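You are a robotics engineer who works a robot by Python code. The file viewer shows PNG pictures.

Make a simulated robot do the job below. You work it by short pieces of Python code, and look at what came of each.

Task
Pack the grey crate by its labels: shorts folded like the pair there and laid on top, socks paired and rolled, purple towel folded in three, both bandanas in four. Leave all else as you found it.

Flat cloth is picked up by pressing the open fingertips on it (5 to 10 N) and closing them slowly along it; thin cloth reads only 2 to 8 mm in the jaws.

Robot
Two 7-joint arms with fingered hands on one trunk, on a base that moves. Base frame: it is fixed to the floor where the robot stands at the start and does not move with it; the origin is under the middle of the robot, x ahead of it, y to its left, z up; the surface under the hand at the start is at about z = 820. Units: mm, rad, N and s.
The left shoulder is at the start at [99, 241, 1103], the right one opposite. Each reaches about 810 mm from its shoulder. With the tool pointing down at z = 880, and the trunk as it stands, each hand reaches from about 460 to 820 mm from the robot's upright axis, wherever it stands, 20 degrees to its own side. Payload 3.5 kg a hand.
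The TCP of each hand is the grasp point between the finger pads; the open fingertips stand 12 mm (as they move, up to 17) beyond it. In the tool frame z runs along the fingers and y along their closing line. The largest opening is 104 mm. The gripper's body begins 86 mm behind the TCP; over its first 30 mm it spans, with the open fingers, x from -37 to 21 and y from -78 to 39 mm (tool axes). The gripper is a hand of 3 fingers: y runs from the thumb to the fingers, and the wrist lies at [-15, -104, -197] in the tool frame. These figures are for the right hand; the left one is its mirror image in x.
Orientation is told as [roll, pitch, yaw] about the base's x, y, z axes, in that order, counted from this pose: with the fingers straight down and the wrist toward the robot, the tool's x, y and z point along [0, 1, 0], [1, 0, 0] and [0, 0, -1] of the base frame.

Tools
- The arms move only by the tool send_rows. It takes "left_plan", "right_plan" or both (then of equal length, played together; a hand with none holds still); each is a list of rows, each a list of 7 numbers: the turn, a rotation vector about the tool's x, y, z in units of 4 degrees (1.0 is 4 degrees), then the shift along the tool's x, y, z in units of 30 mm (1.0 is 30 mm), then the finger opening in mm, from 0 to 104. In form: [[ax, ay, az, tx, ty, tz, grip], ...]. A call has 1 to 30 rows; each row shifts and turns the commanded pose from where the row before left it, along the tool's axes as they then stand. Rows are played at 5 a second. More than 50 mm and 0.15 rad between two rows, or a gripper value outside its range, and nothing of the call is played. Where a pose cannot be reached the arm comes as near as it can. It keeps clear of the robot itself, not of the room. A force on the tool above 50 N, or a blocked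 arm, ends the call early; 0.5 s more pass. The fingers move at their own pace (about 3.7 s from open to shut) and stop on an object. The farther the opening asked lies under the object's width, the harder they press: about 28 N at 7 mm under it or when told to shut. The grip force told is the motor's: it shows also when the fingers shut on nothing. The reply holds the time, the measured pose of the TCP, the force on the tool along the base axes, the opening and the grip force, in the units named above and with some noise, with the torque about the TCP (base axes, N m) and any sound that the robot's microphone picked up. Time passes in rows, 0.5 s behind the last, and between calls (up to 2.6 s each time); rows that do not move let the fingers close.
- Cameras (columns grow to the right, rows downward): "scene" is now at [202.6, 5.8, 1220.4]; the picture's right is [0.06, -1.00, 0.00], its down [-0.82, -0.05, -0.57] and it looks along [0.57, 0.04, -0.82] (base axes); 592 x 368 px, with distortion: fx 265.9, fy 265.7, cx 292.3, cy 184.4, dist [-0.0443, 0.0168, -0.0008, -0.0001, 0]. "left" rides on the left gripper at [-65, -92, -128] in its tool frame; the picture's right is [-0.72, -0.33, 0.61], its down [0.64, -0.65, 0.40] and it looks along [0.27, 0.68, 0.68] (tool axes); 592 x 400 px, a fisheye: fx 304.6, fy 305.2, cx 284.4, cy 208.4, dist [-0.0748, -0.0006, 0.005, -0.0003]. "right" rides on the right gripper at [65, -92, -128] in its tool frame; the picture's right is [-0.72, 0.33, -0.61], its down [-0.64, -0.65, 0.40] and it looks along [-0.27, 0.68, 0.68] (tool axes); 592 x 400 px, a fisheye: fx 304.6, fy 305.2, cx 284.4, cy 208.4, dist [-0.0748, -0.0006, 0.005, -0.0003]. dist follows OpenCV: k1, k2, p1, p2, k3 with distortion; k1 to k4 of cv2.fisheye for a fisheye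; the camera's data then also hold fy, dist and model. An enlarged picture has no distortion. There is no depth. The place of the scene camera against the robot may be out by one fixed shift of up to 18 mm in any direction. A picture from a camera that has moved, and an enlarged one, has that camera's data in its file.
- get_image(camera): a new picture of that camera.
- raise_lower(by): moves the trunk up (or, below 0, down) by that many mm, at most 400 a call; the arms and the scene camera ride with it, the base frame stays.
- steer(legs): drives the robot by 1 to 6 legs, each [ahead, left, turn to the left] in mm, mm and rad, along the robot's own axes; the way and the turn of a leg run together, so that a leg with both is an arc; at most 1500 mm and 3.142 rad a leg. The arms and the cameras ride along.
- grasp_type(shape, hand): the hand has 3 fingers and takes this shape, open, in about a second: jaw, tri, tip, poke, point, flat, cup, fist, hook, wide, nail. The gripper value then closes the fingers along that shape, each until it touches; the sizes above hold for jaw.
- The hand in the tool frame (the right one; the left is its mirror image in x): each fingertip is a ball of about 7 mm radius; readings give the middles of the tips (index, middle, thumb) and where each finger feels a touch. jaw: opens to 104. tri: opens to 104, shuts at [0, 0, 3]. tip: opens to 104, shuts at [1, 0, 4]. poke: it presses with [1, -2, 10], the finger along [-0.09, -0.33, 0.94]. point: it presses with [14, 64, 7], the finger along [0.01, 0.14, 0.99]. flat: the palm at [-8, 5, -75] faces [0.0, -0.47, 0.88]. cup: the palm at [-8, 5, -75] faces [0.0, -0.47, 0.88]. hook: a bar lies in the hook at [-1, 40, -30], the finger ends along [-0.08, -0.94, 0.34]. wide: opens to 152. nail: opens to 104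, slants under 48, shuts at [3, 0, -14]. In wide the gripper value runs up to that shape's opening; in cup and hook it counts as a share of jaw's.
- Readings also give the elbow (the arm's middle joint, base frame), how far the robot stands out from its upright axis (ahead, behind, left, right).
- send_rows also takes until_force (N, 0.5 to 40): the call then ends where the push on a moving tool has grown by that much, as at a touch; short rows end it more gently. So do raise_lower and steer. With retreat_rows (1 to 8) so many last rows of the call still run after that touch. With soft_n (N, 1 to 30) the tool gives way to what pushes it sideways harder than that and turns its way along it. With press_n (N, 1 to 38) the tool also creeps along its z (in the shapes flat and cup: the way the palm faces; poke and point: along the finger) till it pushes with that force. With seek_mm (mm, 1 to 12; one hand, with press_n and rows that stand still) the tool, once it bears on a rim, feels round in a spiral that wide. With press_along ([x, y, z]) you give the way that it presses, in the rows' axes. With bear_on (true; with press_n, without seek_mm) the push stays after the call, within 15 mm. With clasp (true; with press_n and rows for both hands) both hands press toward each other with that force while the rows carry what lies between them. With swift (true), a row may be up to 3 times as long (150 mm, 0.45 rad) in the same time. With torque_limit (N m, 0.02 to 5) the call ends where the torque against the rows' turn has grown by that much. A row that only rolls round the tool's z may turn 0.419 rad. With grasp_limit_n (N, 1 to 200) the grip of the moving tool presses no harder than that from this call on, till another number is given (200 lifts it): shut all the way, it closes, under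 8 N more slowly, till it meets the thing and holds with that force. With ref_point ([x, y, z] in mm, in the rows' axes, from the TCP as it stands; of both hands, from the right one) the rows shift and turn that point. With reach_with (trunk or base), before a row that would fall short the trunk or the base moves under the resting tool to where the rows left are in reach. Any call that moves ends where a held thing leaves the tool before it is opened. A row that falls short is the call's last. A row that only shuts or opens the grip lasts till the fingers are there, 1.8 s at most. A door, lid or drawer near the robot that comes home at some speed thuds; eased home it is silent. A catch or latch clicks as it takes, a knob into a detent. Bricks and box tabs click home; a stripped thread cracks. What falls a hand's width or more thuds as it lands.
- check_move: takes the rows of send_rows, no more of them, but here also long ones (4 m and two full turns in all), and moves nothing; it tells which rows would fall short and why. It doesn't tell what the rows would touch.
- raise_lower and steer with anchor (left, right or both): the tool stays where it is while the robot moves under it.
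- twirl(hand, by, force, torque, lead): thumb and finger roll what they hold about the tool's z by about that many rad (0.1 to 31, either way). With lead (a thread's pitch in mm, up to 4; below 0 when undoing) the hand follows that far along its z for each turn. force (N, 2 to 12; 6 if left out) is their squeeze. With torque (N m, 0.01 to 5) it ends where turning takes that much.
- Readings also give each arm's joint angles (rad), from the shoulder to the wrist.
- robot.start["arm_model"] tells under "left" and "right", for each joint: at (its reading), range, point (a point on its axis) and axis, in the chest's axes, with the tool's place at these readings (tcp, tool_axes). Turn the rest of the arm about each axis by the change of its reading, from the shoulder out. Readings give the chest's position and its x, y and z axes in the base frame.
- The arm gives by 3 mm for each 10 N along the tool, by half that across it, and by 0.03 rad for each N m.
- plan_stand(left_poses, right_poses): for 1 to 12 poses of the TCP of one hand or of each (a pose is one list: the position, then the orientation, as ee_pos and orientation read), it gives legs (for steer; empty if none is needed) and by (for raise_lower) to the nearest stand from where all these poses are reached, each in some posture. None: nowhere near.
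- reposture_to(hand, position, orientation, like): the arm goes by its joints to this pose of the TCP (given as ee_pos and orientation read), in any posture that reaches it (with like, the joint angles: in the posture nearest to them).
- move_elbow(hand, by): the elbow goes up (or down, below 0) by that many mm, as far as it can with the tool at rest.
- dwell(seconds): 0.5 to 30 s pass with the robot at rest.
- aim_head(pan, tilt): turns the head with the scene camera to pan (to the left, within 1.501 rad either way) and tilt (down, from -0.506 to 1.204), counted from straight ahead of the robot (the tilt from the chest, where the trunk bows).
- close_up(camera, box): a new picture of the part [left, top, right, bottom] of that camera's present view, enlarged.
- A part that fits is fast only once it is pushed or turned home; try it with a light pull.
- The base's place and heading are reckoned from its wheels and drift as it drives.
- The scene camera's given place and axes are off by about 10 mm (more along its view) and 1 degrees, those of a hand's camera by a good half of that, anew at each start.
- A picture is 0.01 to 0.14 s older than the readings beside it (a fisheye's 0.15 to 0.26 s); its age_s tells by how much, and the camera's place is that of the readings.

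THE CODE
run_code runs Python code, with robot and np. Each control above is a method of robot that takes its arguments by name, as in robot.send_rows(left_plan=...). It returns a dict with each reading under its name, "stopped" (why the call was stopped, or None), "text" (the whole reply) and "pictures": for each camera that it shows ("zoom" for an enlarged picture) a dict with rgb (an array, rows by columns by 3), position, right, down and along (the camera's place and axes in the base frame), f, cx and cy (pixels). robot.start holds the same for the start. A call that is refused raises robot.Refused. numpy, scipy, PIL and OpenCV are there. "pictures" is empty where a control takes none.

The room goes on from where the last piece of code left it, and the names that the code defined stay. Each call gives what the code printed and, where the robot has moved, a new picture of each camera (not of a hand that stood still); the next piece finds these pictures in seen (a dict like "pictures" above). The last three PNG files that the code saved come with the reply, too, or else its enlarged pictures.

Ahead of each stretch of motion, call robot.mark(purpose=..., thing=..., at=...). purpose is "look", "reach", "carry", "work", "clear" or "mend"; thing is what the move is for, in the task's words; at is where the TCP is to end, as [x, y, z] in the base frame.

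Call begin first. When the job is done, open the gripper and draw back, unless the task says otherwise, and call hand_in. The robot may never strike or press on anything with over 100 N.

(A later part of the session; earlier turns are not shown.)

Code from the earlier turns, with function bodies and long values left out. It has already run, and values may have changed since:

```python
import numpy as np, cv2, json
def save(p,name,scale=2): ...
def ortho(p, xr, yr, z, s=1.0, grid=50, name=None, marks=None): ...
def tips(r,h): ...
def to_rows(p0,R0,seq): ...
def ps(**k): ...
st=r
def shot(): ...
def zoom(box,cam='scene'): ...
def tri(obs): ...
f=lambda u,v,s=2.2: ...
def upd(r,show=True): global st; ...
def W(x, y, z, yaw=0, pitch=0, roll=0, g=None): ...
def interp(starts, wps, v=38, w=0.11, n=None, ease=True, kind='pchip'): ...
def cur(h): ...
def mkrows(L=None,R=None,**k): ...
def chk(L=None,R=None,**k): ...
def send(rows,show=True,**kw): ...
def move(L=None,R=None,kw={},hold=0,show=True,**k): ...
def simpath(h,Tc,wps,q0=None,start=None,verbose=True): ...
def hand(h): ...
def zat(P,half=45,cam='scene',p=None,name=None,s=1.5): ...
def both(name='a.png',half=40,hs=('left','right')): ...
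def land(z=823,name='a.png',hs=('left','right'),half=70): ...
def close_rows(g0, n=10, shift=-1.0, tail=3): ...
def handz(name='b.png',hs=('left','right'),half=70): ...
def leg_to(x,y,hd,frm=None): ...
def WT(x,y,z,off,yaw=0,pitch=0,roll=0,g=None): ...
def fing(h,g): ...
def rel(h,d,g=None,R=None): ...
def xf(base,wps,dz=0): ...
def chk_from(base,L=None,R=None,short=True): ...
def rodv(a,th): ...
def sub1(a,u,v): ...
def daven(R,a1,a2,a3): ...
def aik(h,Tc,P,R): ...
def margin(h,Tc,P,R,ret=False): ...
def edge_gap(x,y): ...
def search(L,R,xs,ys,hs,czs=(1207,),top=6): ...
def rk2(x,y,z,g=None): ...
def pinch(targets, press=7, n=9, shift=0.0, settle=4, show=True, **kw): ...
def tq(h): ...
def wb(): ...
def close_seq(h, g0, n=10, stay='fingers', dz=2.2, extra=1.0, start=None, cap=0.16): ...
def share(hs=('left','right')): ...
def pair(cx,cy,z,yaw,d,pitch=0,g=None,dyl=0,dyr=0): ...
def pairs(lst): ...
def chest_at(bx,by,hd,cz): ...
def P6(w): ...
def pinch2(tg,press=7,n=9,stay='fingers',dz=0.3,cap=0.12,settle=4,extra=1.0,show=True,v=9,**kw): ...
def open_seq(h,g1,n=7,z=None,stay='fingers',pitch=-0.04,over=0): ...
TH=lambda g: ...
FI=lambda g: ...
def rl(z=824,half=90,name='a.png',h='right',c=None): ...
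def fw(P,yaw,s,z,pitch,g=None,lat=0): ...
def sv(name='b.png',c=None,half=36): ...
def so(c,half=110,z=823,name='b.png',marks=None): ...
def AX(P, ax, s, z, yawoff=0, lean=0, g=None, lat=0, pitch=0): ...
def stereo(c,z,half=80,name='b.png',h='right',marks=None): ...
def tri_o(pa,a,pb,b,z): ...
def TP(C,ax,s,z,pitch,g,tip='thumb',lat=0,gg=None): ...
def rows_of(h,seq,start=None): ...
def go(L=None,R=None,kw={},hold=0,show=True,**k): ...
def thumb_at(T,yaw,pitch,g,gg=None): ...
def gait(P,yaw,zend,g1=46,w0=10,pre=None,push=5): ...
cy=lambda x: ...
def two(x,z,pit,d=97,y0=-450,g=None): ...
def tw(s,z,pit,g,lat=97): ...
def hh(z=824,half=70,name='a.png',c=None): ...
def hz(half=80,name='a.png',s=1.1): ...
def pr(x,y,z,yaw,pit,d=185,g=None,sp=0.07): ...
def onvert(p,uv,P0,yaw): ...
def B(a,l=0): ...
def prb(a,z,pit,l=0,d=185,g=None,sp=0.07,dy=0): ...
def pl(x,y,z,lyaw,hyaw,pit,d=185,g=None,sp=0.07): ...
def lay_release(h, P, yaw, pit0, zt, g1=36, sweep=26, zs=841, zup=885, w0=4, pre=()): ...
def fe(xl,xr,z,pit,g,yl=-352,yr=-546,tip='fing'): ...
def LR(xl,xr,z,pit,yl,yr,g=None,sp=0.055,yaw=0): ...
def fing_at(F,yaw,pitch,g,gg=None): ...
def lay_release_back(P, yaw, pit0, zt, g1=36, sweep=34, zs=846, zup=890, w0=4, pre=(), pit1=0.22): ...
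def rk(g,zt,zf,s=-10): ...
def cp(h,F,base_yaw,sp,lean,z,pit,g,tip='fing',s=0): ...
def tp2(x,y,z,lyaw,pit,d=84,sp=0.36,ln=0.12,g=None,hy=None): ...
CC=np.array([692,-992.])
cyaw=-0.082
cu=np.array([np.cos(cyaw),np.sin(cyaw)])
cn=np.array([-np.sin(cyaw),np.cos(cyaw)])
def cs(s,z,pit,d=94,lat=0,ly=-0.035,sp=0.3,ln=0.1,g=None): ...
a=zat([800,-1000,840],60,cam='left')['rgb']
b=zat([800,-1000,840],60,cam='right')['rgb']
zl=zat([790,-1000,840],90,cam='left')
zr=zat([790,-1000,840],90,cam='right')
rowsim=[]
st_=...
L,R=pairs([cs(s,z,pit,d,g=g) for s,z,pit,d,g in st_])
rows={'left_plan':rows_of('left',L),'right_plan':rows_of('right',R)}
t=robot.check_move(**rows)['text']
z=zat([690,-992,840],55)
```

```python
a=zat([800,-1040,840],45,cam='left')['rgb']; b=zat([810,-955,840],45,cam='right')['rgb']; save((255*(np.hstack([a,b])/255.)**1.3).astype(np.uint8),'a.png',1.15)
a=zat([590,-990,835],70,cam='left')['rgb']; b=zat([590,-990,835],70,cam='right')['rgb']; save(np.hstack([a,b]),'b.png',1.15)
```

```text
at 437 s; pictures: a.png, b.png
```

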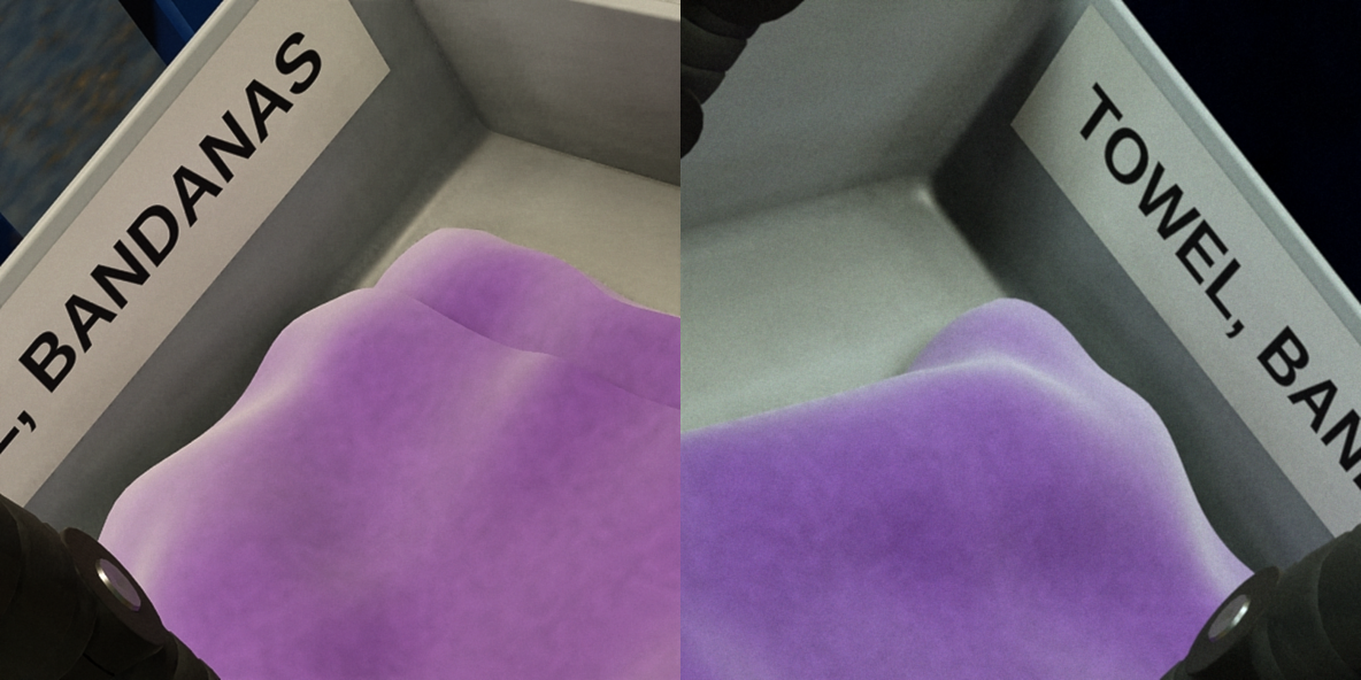

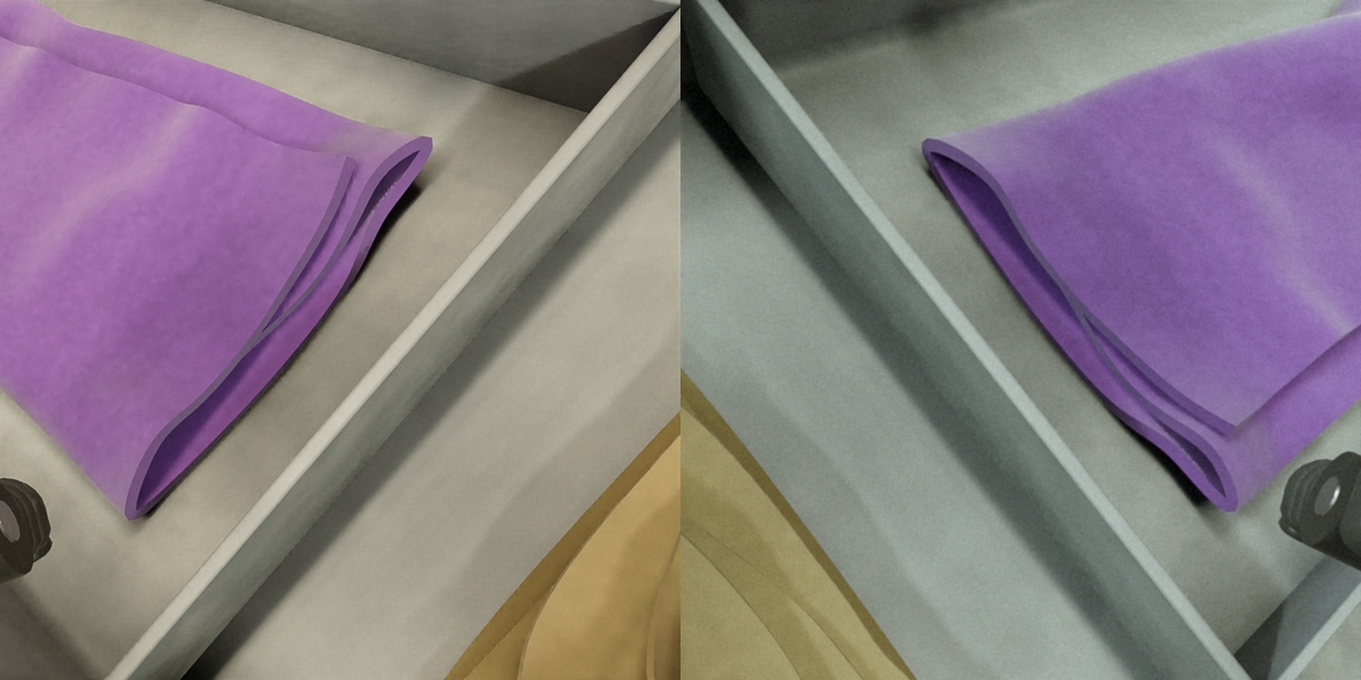

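```python
def c1(s,z,pit=-0.03,lat=-3,yaw=0.15,g=46): return W(*(CC+s*cu+lat*cn),z,cyaw+yaw,pit,g=g)
L=[W(590,-850,965,-0.25,0,-0.04,g=46),W(580,-760,975,-0.15,0,0,g=46)]
R=[c1(-45,915,0.0,-25,0.22),c1(-5,858)]
robot.mark(purpose='mend',thing='purple towel',at=c1(-30,845)[0].tolist())
r=go(L,R,v=26,show=False)
seq=[c1(-5,851),c1(-5,846),c1(-5,846)]+[c1(-5-s,846) for s in(4,9,14,19,23,26,26)]
r=send({'right_plan':rows_of('right',seq)},press_n=4)
z=zat([690,-992,840],55); save(z,'a.png',1.5)
```

```text
8 rows: every row is in reach
t 441.4 stopped: None base [46.6, -932.6, -0.079] chest z 1255.3
  left [580.4, -760.5, 974.6] [0.0, 0.0, -0.152] F [0.4, -0.5, -0.3] w 45.1 gf 0.1
  right [663.5, -992.0, 846.0] [0.004, -0.035, 0.063] F [4.0, -0.9, 4.5] w 45.1 gf 0.0
   > right joints allow a turn about the tool's z of: [0.698, -0.873]
at 442 s; pictures: scene, right, left, a.png
```

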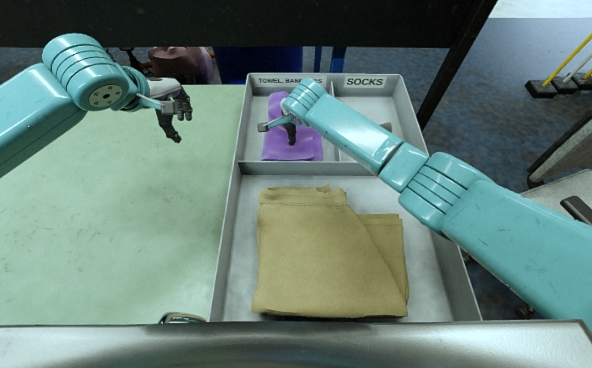

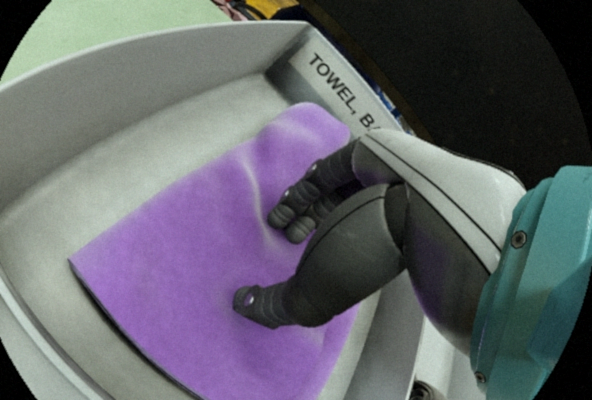

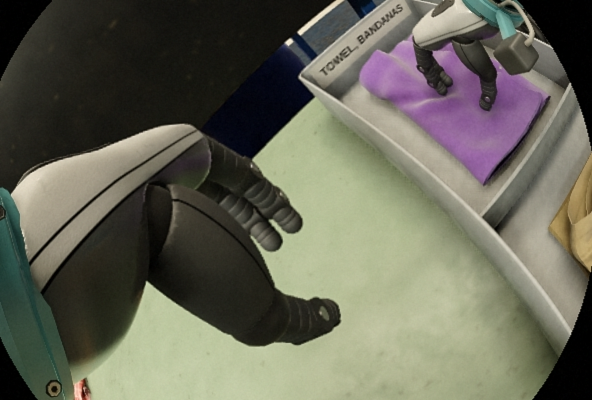

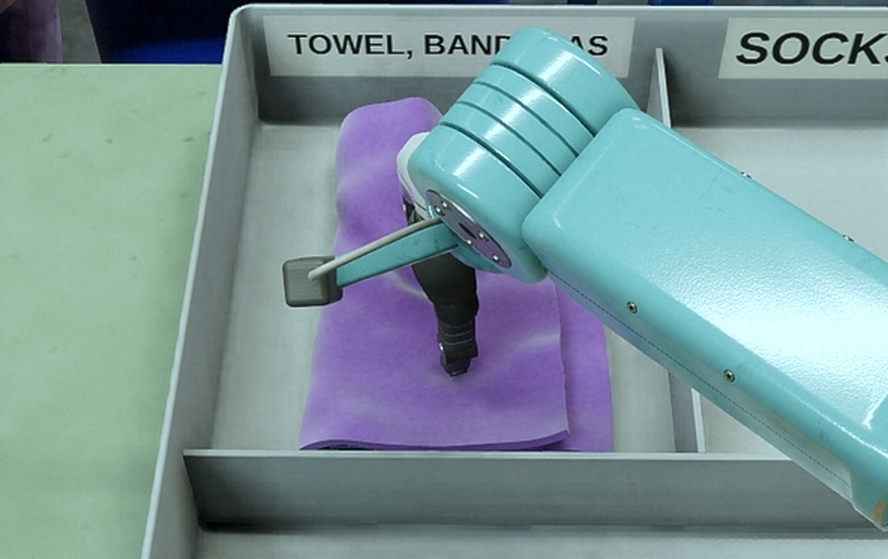

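```python
a=zat([720,-975,840],70,cam='left')['rgb']; b=zat([800,-965,845],60,cam='right')['rgb']; save((255*(np.hstack([a,b])/255.)**1.1).astype(np.uint8),'a.png',1.15)
```

```text
at 442 s; pictures: a.png
```

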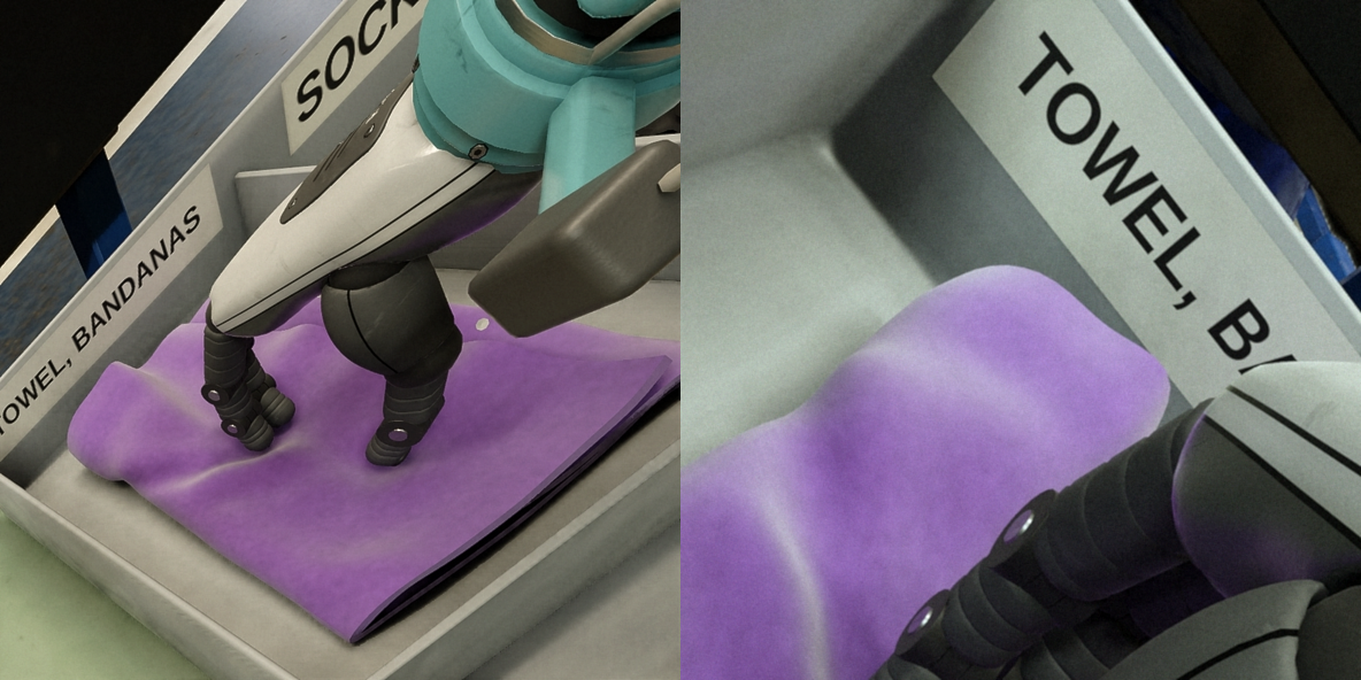

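```python
robot.mark(purpose='mend',thing='purple towel',at=[790,-900,935])
R=[c1(-20,847),c1(-16,870),c1(-40,935,lat=-60),c1(-70,965,lat=-150,yaw=0.1)]
L=[W(610,-765,975,-0.25,-0.05,0,g=46),W(680,-790,975,-0.55,-0.15,0,g=46),W(760,-840,965,-0.9,-0.25,0,g=46),W(800,-880,950,-1.15,-0.3,0,g=46)]
r=go(L,R,v=26,hold=1)
a=zat([815,-985,840],75,cam='left')['rgb']; save((255*(a/255.)**1.1).astype(np.uint8),'a.png',1.5)
z=zat([720,-992,840],45); save(z,'b.png',1.5)
```

```text
13 rows: left hand would fall short: row 10, 11, 12, 13 (row 10: the arm is stretched; short by 16.0 mm and 0.052 rad; the last pose is in reach with the trunk moved by -150.0 mm; with reach_with the robot looks for a place from which the rows are in reach)
Traceback (most recent call last):
  File "code172", line 4, in <module>
    r=go(L,R,v=26,hold=1)
  File "code91", line 3, in go
    if 'every' not in t: raise RuntimeError('not in reach')
                         ^^^^^^^^^^^^^^^^^^^^^^^^^^^^^^^^^^
RuntimeError: not in reach
at 442 s; pictures: scene
```

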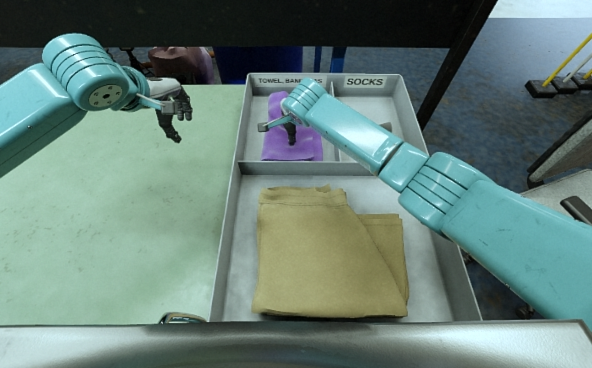

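```python
Tc=chest_at(*st['robot x, y, heading'],1255)
for w in [W(760,-880,950,-0.8,-0.4),W(770,-900,945,-0.7,-0.4),W(740,-880,950,-1.0,-0.3),W(780,-920,935,-0.6,-0.45),W(820,-960,850,-0.3,-0.5),W(820,-960,850,-0.1,-0.6),W(830,-990,850,-0.2,-0.7)]:
    cam=w[0]+w[1]@np.array([-65,-92,-128]); print(w[0],round(float(margin('left',Tc,w[0],w[1])),2),cam.round())
```

```text
[ 760. -880.  950.] 0.26 [ 620. -829. 1032.]
[ 770. -900.  945.] 0.24 [ 625. -863. 1027.]
[ 740. -880.  950.] 0.15 [ 617. -809. 1045.]
[ 780. -920.  935.] 0.2 [ 629. -895. 1010.]
[ 820. -960.  850.] -0.45 [ 665. -980.  918.]
[ 820. -960.  850.] -0.48 [  666. -1010.   904.]
[ 830. -990.  850.] -0.65 [  667. -1023.   889.]
at 442 s; pictures: none, as the robot has not moved
```

```python
robot.mark(purpose='mend',thing='purple towel',at=c1(-40,940,lat=-60)[0].tolist())
R=[c1(-24,846.5),c1(-18,847),c1(-16,870),c1(-30,935,lat=-50,yaw=0.3)]
r=go(R=R,v=16,hold=1)
z=zat([720,-992,840],45); save(z,'b.png',1.5)
a=zat([740,-975,840],60,cam='left')['rgb']; b=zat([790,-985,845],70,cam='right')['rgb']; save((255*(np.hstack([a,b])/255.)**1.1).astype(np.uint8),'a.png',1.15)
```

```text
9 rows: every row is in reach
t 443.9 stopped: None base [46.6, -932.5, -0.079] chest z 1255.2
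  left [580.4, -760.4, 974.6] [0.0, 0.0, -0.152] F [0.5, -0.9, 0.2] w 45.1 gf 0.0
  right [655.9, -1039.1, 931.9] [-0.002, -0.03, 0.222] F [0.0, -0.3, 0.1] w 46.2 gf 0.0
   > right joints allow a turn about the tool's z of: [1.396, -1.047]
at 444 s; pictures: scene, right, b.png, a.png
```

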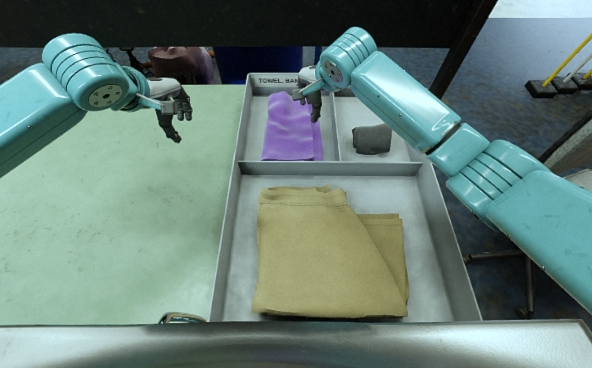

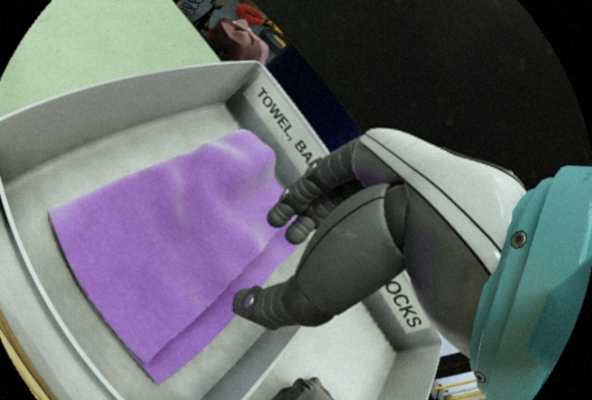

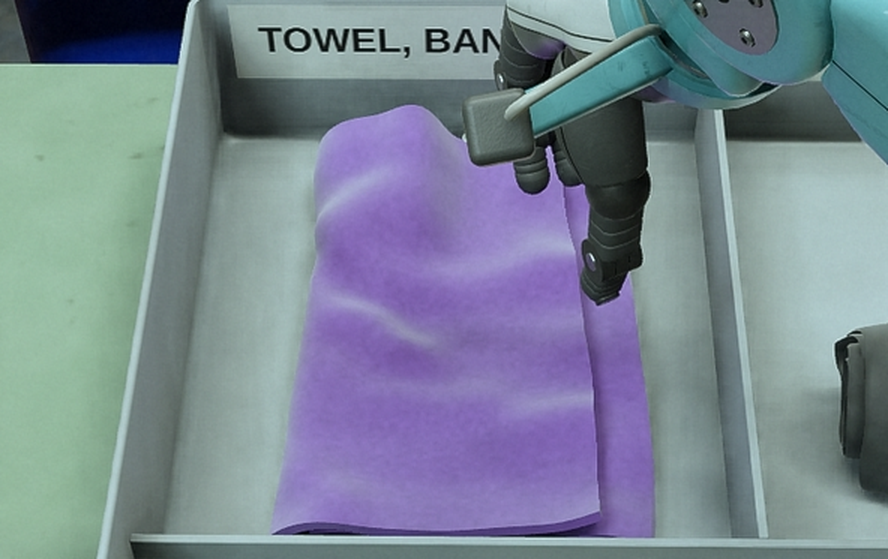

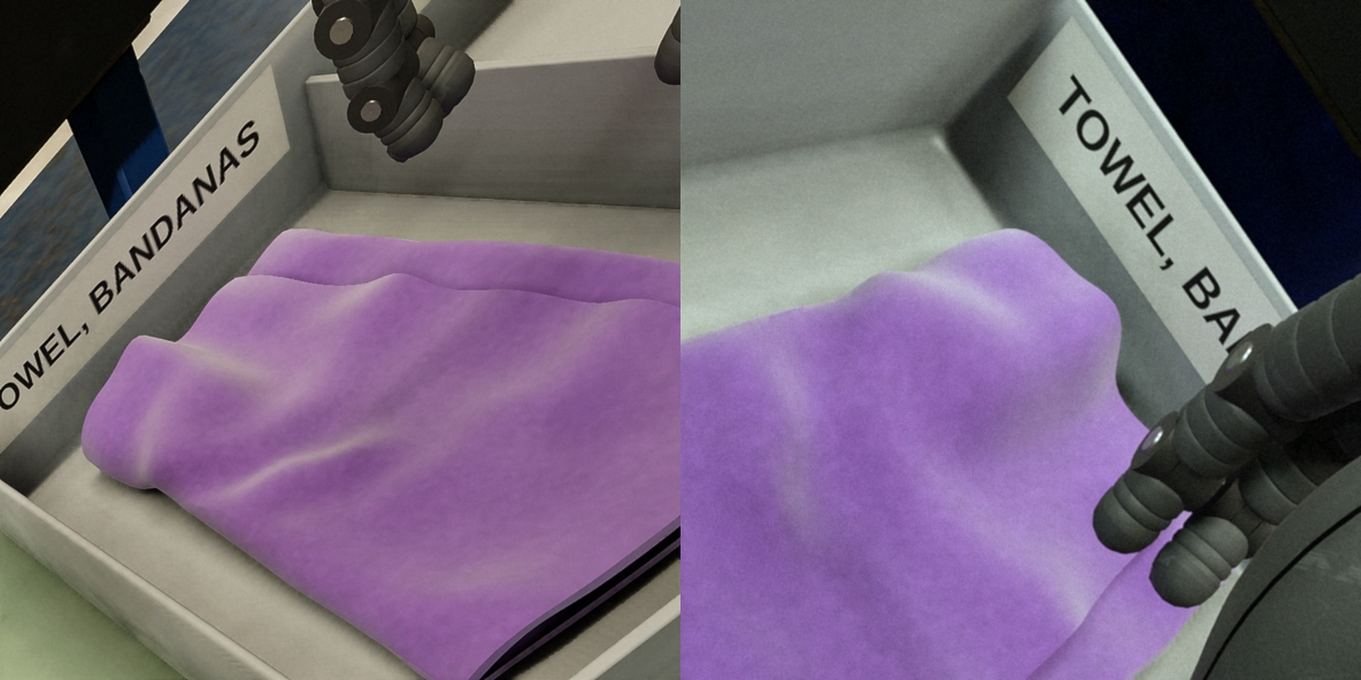

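```python
z=zat([720,-992,840],45); 
save(np.hstack([ortho(p_,(560,880),(-1120,-860),838,2.4,grid=20,name='a.png') for p_ in(z,hand('left'))]),'a.png',1)
Lp=[W(775,-950,838,-1.1,-0.15),W(775,-975,836,-1.1,-0.28),W(760,-1000,900,-1.1,-0.28),W(770,-945,930,-1.1,-0.1)]
for cz in(1255,1200,1150):
    print(cz,search(Lp,None,[30,50],np.arange(-1040,-879,40),np.arange(-0.7,0.0,0.15),czs=(cz,),top=5))
for hd in(-0.08,-0.25,-0.4,-0.55):
    print(hd,[[round(float(margin('left',chest_at(46,-932,hd,cz),P,R)),2) for P,R,g in Lp] for cz in(1255,1200,1150)])
```

```text
1255 [(0.46, 50, -960, -0.7, 1255), (0.46, 50, -1000, -0.7, 1255), (0.43, 50, -920, -0.7, 1255), (0.43, 50, -1040, -0.7, 1255), (0.37, 50, -880, -0.7, 1255)]
1200 [(0.77, 50, -960, -0.7, 1200), (0.76, 50, -1000, -0.7, 1200), (0.75, 50, -920, -0.7, 1200), (0.72, 50, -1040, -0.7, 1200), (0.7, 50, -880, -0.7, 1200)]
1150 [(0.97, 50, -880, -0.7, 1150), (0.93, 50, -920, -0.7, 1150), (0.92, 50, -1040, -0.7, 1150), (0.91, 50, -960, -0.7, 1150), (0.91, 50, -1000, -0.7, 1150)]
-0.08 [[-0.83, -0.83, -0.53, -0.55], [-0.54, -0.52, -0.26, -0.33], [-0.27, -0.23, -0.02, -0.14]]
-0.25 [[-0.45, -0.45, -0.13, -0.15], [-0.15, -0.13, 0.15, 0.09], [0.14, 0.18, 0.4, 0.29]]
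-0.4 [[-0.13, -0.14, 0.21, 0.2], [0.19, 0.2, 0.49, 0.43], [0.47, 0.51, 0.75, 0.63]]
-0.55 [[0.17, 0.16, 0.52, 0.51], [0.48, 0.49, 0.8, 0.73], [0.76, 0.8, 1.06, 0.93]]
at 444 s; pictures: a.png
```

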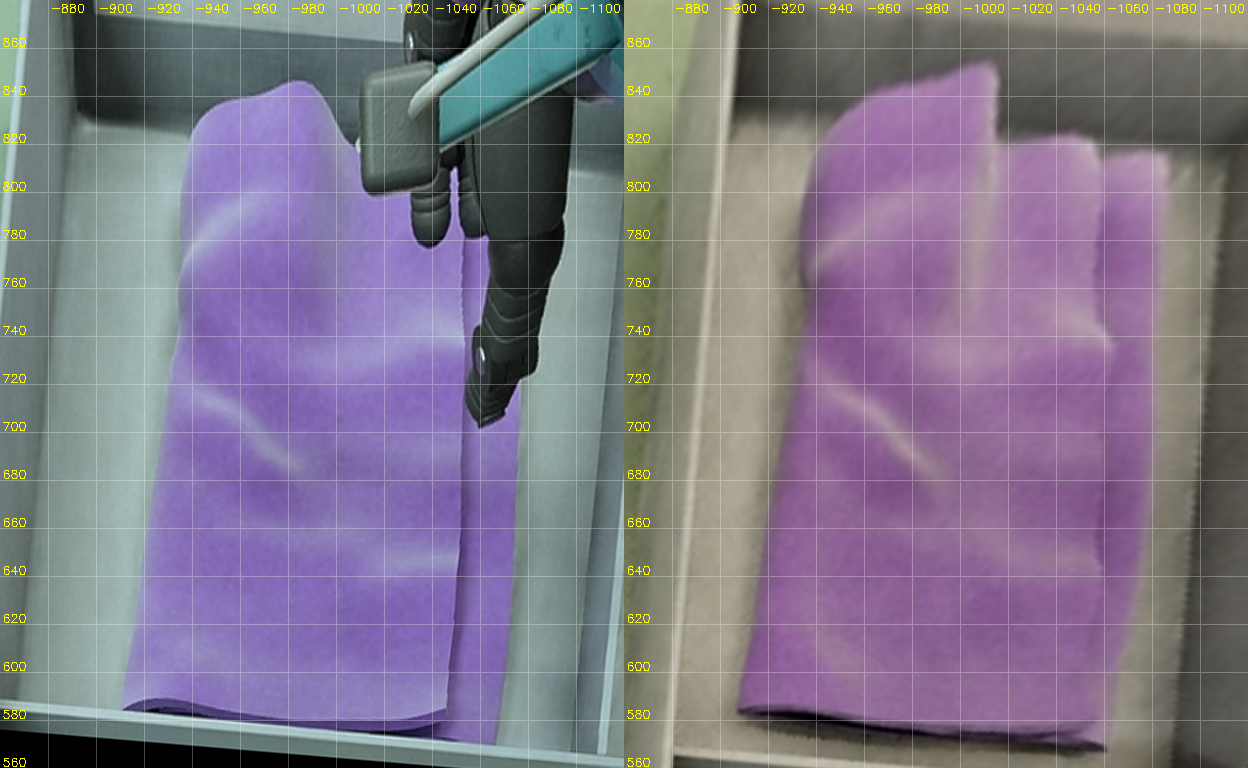

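```python
robot.mark(purpose='mend',thing='purple towel',at=[775,-955,838])
r=upd(robot.steer(legs=[leg_to(48,-940,-0.62)]))
r=upd(robot.aim_head(pan=0.5,tilt=0.9),False)
z=zat([720,-992,840],45)
save(np.hstack([ortho(p_,(540,880),(-1120,-840),830,2.2,grid=20,name='a.png') for p_ in(z,hand('left'))]),'a.png',1)
```

```text
t 446.1 stopped: None base [52.4, -940.0, -0.633] chest z 1255.3
  left [593.0, -1070.6, 974.7] [0.0, 0.0, -0.703] F [0.1, -1.0, -0.4] w 45.1 gf 0.1
  right [511.6, -1347.5, 931.9] [-0.002, -0.03, -0.33] F [-0.9, -0.4, -0.1] w 46.2 gf 0.1
at 447 s; pictures: scene, right, left, a.png
```

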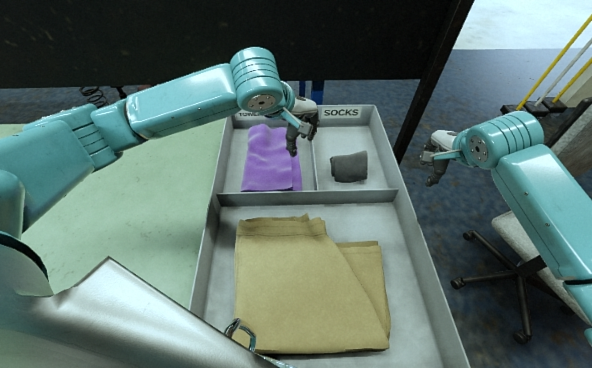

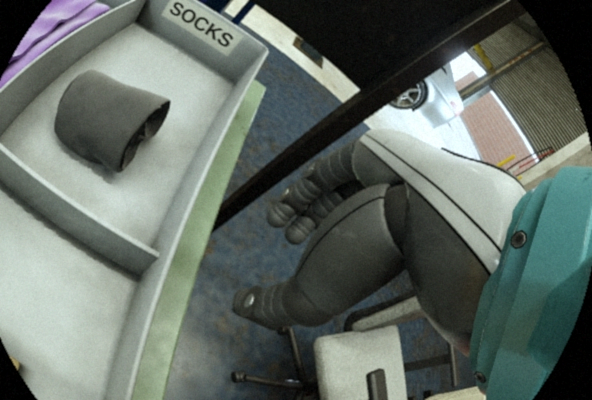

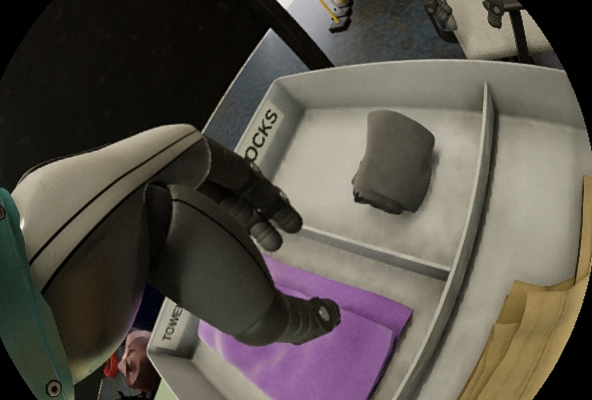

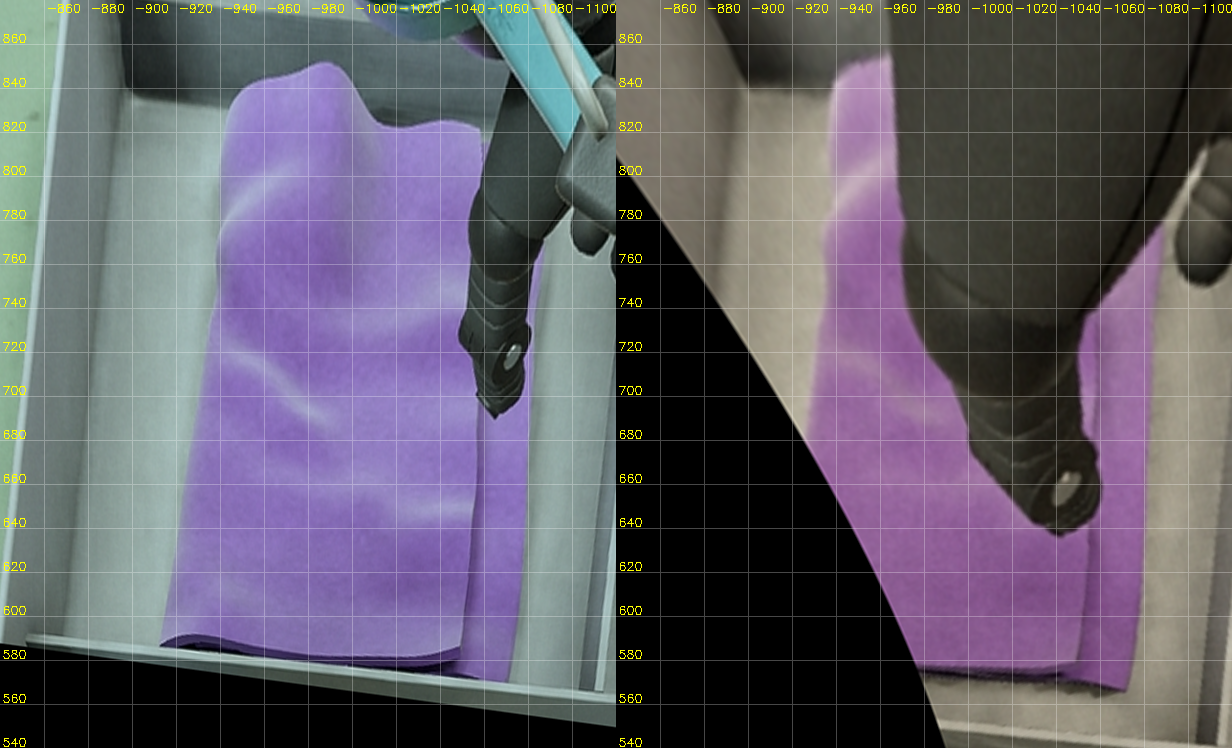

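```python
p=shot(); save(p,'a.png',2)
z=zat([720,-990,835],70); save((255*(z['rgb']/255.)**0.7).astype(np.uint8),'b.png',1.6)
q=hand('left'); save((255*(q['rgb']/255.)**0.7).astype(np.uint8),'c.png',1.8)
print(st['text'])
```

```text
clock: 447.4
left_ee_pos: [593.0, -1070.5, 974.6]
left_orientation: [0.0, 0.0, -0.703]
left_force: [0.0, -1.0, -0.4]
left_ft_torque: [0.12, 0.0, 0.03]
left_width: 45.1
left_gripper_force: 0.1
left_shape: jaw
left_fingertips: [[-6.3, 29.7, 3.9], [11.0, 30.1, 4.5], [0.2, -30.7, 2.9]]
left_joint angles: [0.929, 0.803, -0.916, 1.97, 0.656, -1.391, 0.857]
left_elbow: [499.0, -718.0, 1115.0]
right_ee_pos: [511.6, -1347.5, 931.9]
right_orientation: [-0.002, -0.03, -0.33]
right_force: [-0.7, 0.0, -0.3]
right_ft_torque: [0.0, -0.11, -0.01]
right_width: 46.2
right_gripper_force: 0.0
right_shape: jaw
right_fingertips: [[5.2, 29.6, 3.7], [-11.0, 30.1, 3.6], [0.1, -30.3, 2.9]]
right_joint angles: [0.998, 0.215, -0.89, 1.309, 0.482, -1.196, 0.494]
right_elbow: [127.0, -1344.0, 1083.0]
trunk travel left (down, up): [-349.0, 405.0]
robot x, y, heading: [52.4, -940.0, -0.633]
stands out: [680.0, 240.0, 520.0, 360.0]
chest position: [77.6, -958.1, 1255.3]
chest axes: [[0.8048, -0.5865, -0.0913], [0.5889, 0.8082, 0.0], [0.0738, -0.0538, 0.9958]]
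head pan, tilt: [0.499, 0.899]
at 447 s; pictures: a.png, b.png, c.png
```

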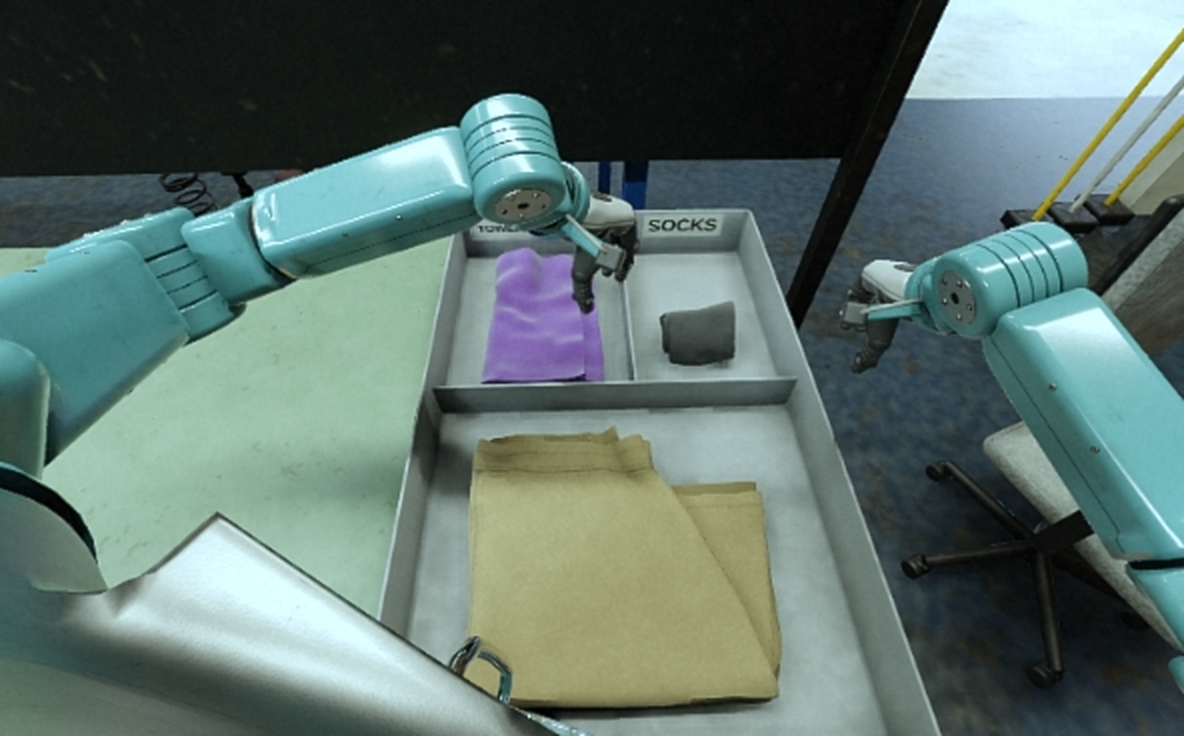

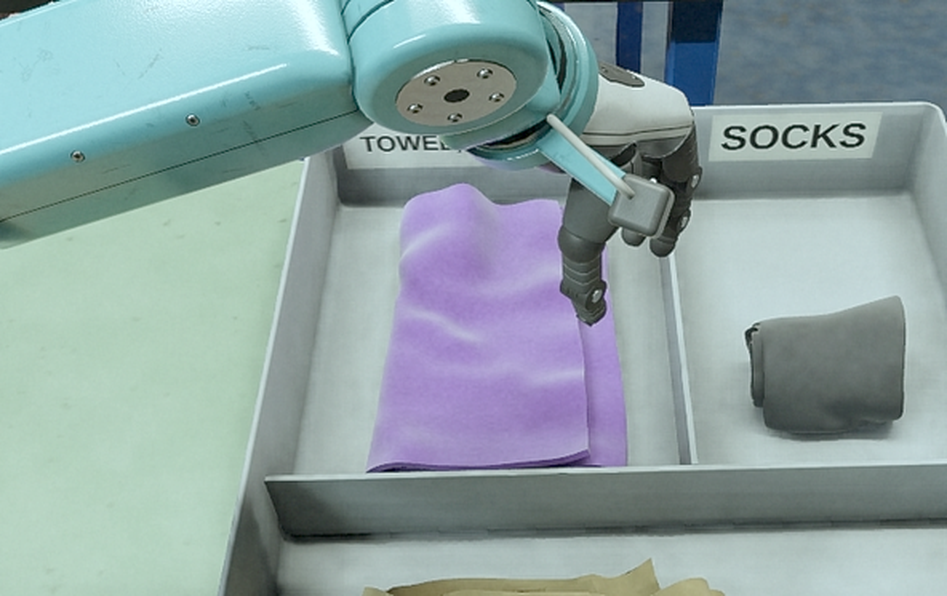

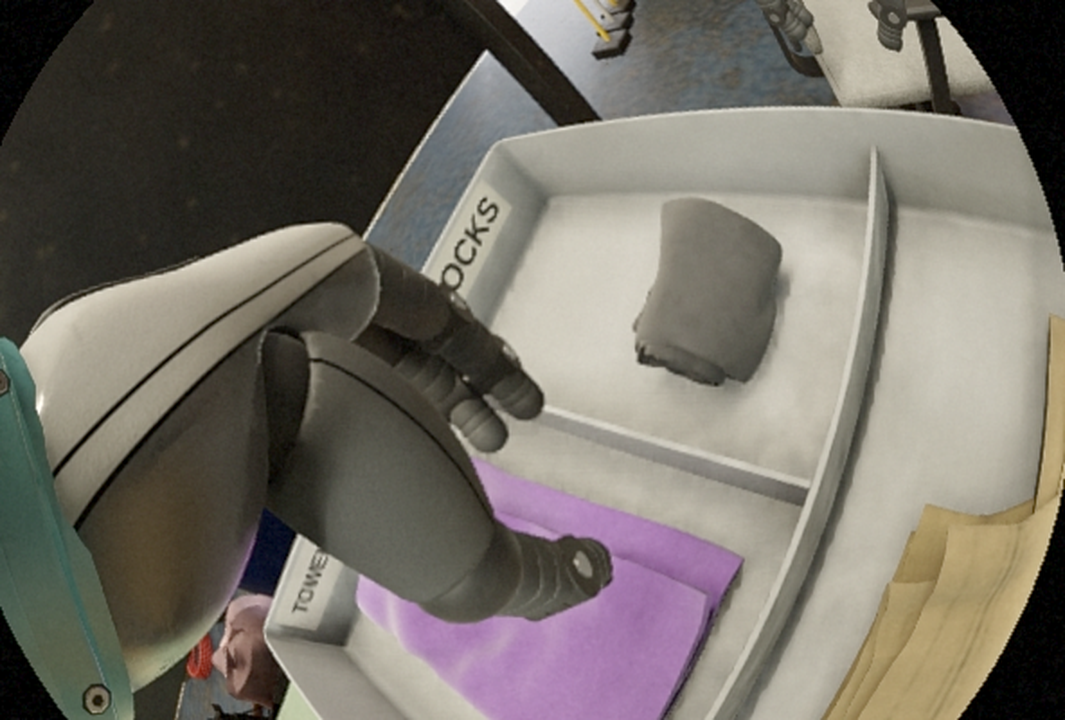

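```python
z=zat([740,-970,835],36); 
im=ortho(z,(560,900),(-1130,-850),830,2.6,grid=20,name='a.png')
save((255*(z['rgb']/255.)**1.0).astype(np.uint8),'b.png',1.6)
print(CC,cu,cn,cyaw)
```

```text
[ 692. -992.] [ 0.997 -0.082] [0.082 0.997] -0.082
at 447 s; pictures: a.png, b.png
```

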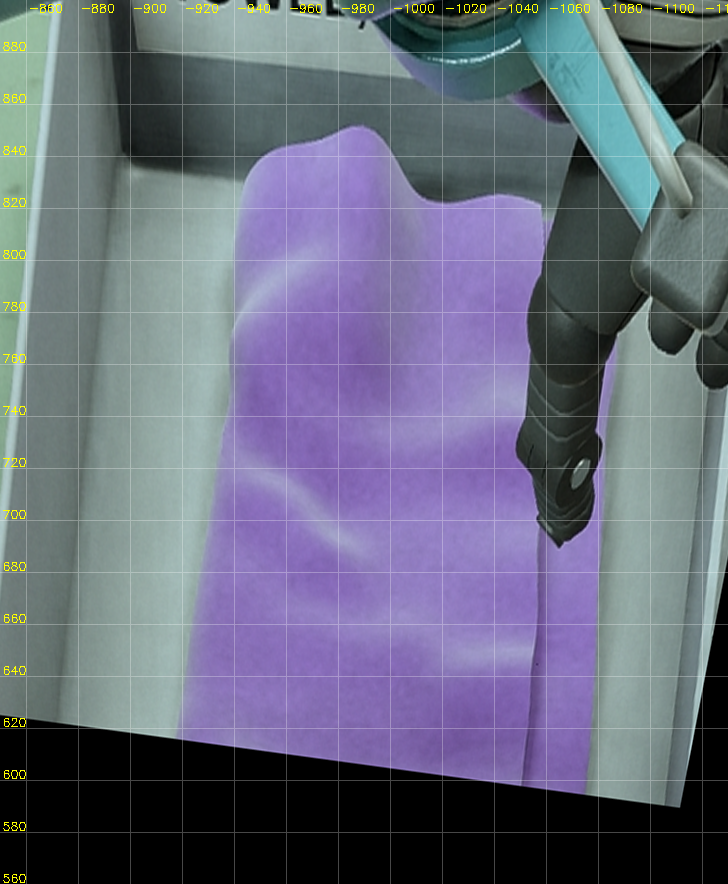

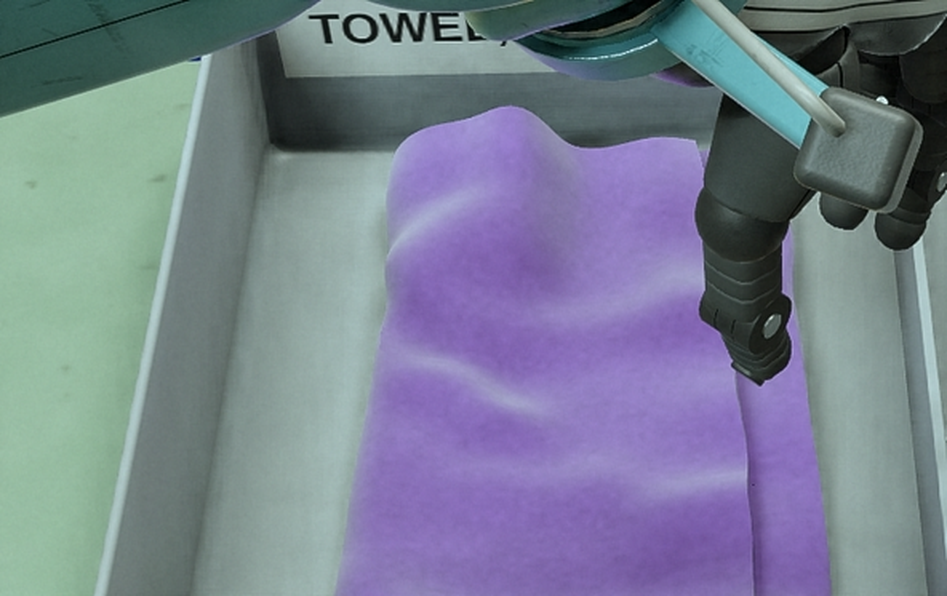

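```python
yawm=-1.12
T0=np.array([748,-924,831.])
pre=thumb_at([T0[0],T0[1],900],yawm,-0.09,40)
print(pre[0])
robot.mark(purpose='reach',thing='purple towel (tucked far corner)',at=[float(v) for v in pre[0]])
go(L=[W(690,-1000,965,-0.92,-0.04,g=42),pre])
q=hand('left'); save((255*(q['rgb']/255.)**0.7).astype(np.uint8),'c.png',1.8)
z=zat([770,-960,840],90,cam='left'); save((255*(z['rgb']/255.)**0.8).astype(np.uint8),'b.png',1.6)
ortho(q,(660,860),(-1060,-860),828,3.4,grid=20,name='a.png',marks=tips(st,'left'))
print(tips(st,'left'))
```

```text
[ 760.052 -948.899  905.006]
7 rows: every row is in reach
t 449.3 stopped: None base [52.4, -940.0, -0.633] chest z 1255.3
  left [759.6, -949.3, 904.8] [-0.007, -0.092, -1.117] F [0.1, -1.1, -0.8] w 39.5 gf 0.0
  right [511.5, -1347.5, 932.0] [-0.002, -0.03, -0.33] F [-0.4, 0.0, -0.2] w 46.2 gf 0.0
   > left joints allow a turn about the tool's z of: [0.524, -2.618]
[[ 765.709 -975.791  903.973]
 [ 781.705 -969.13   903.745]
 [ 747.386 -924.532  899.341]]
at 449 s; pictures: scene, left, c.png, b.png, a.png
```

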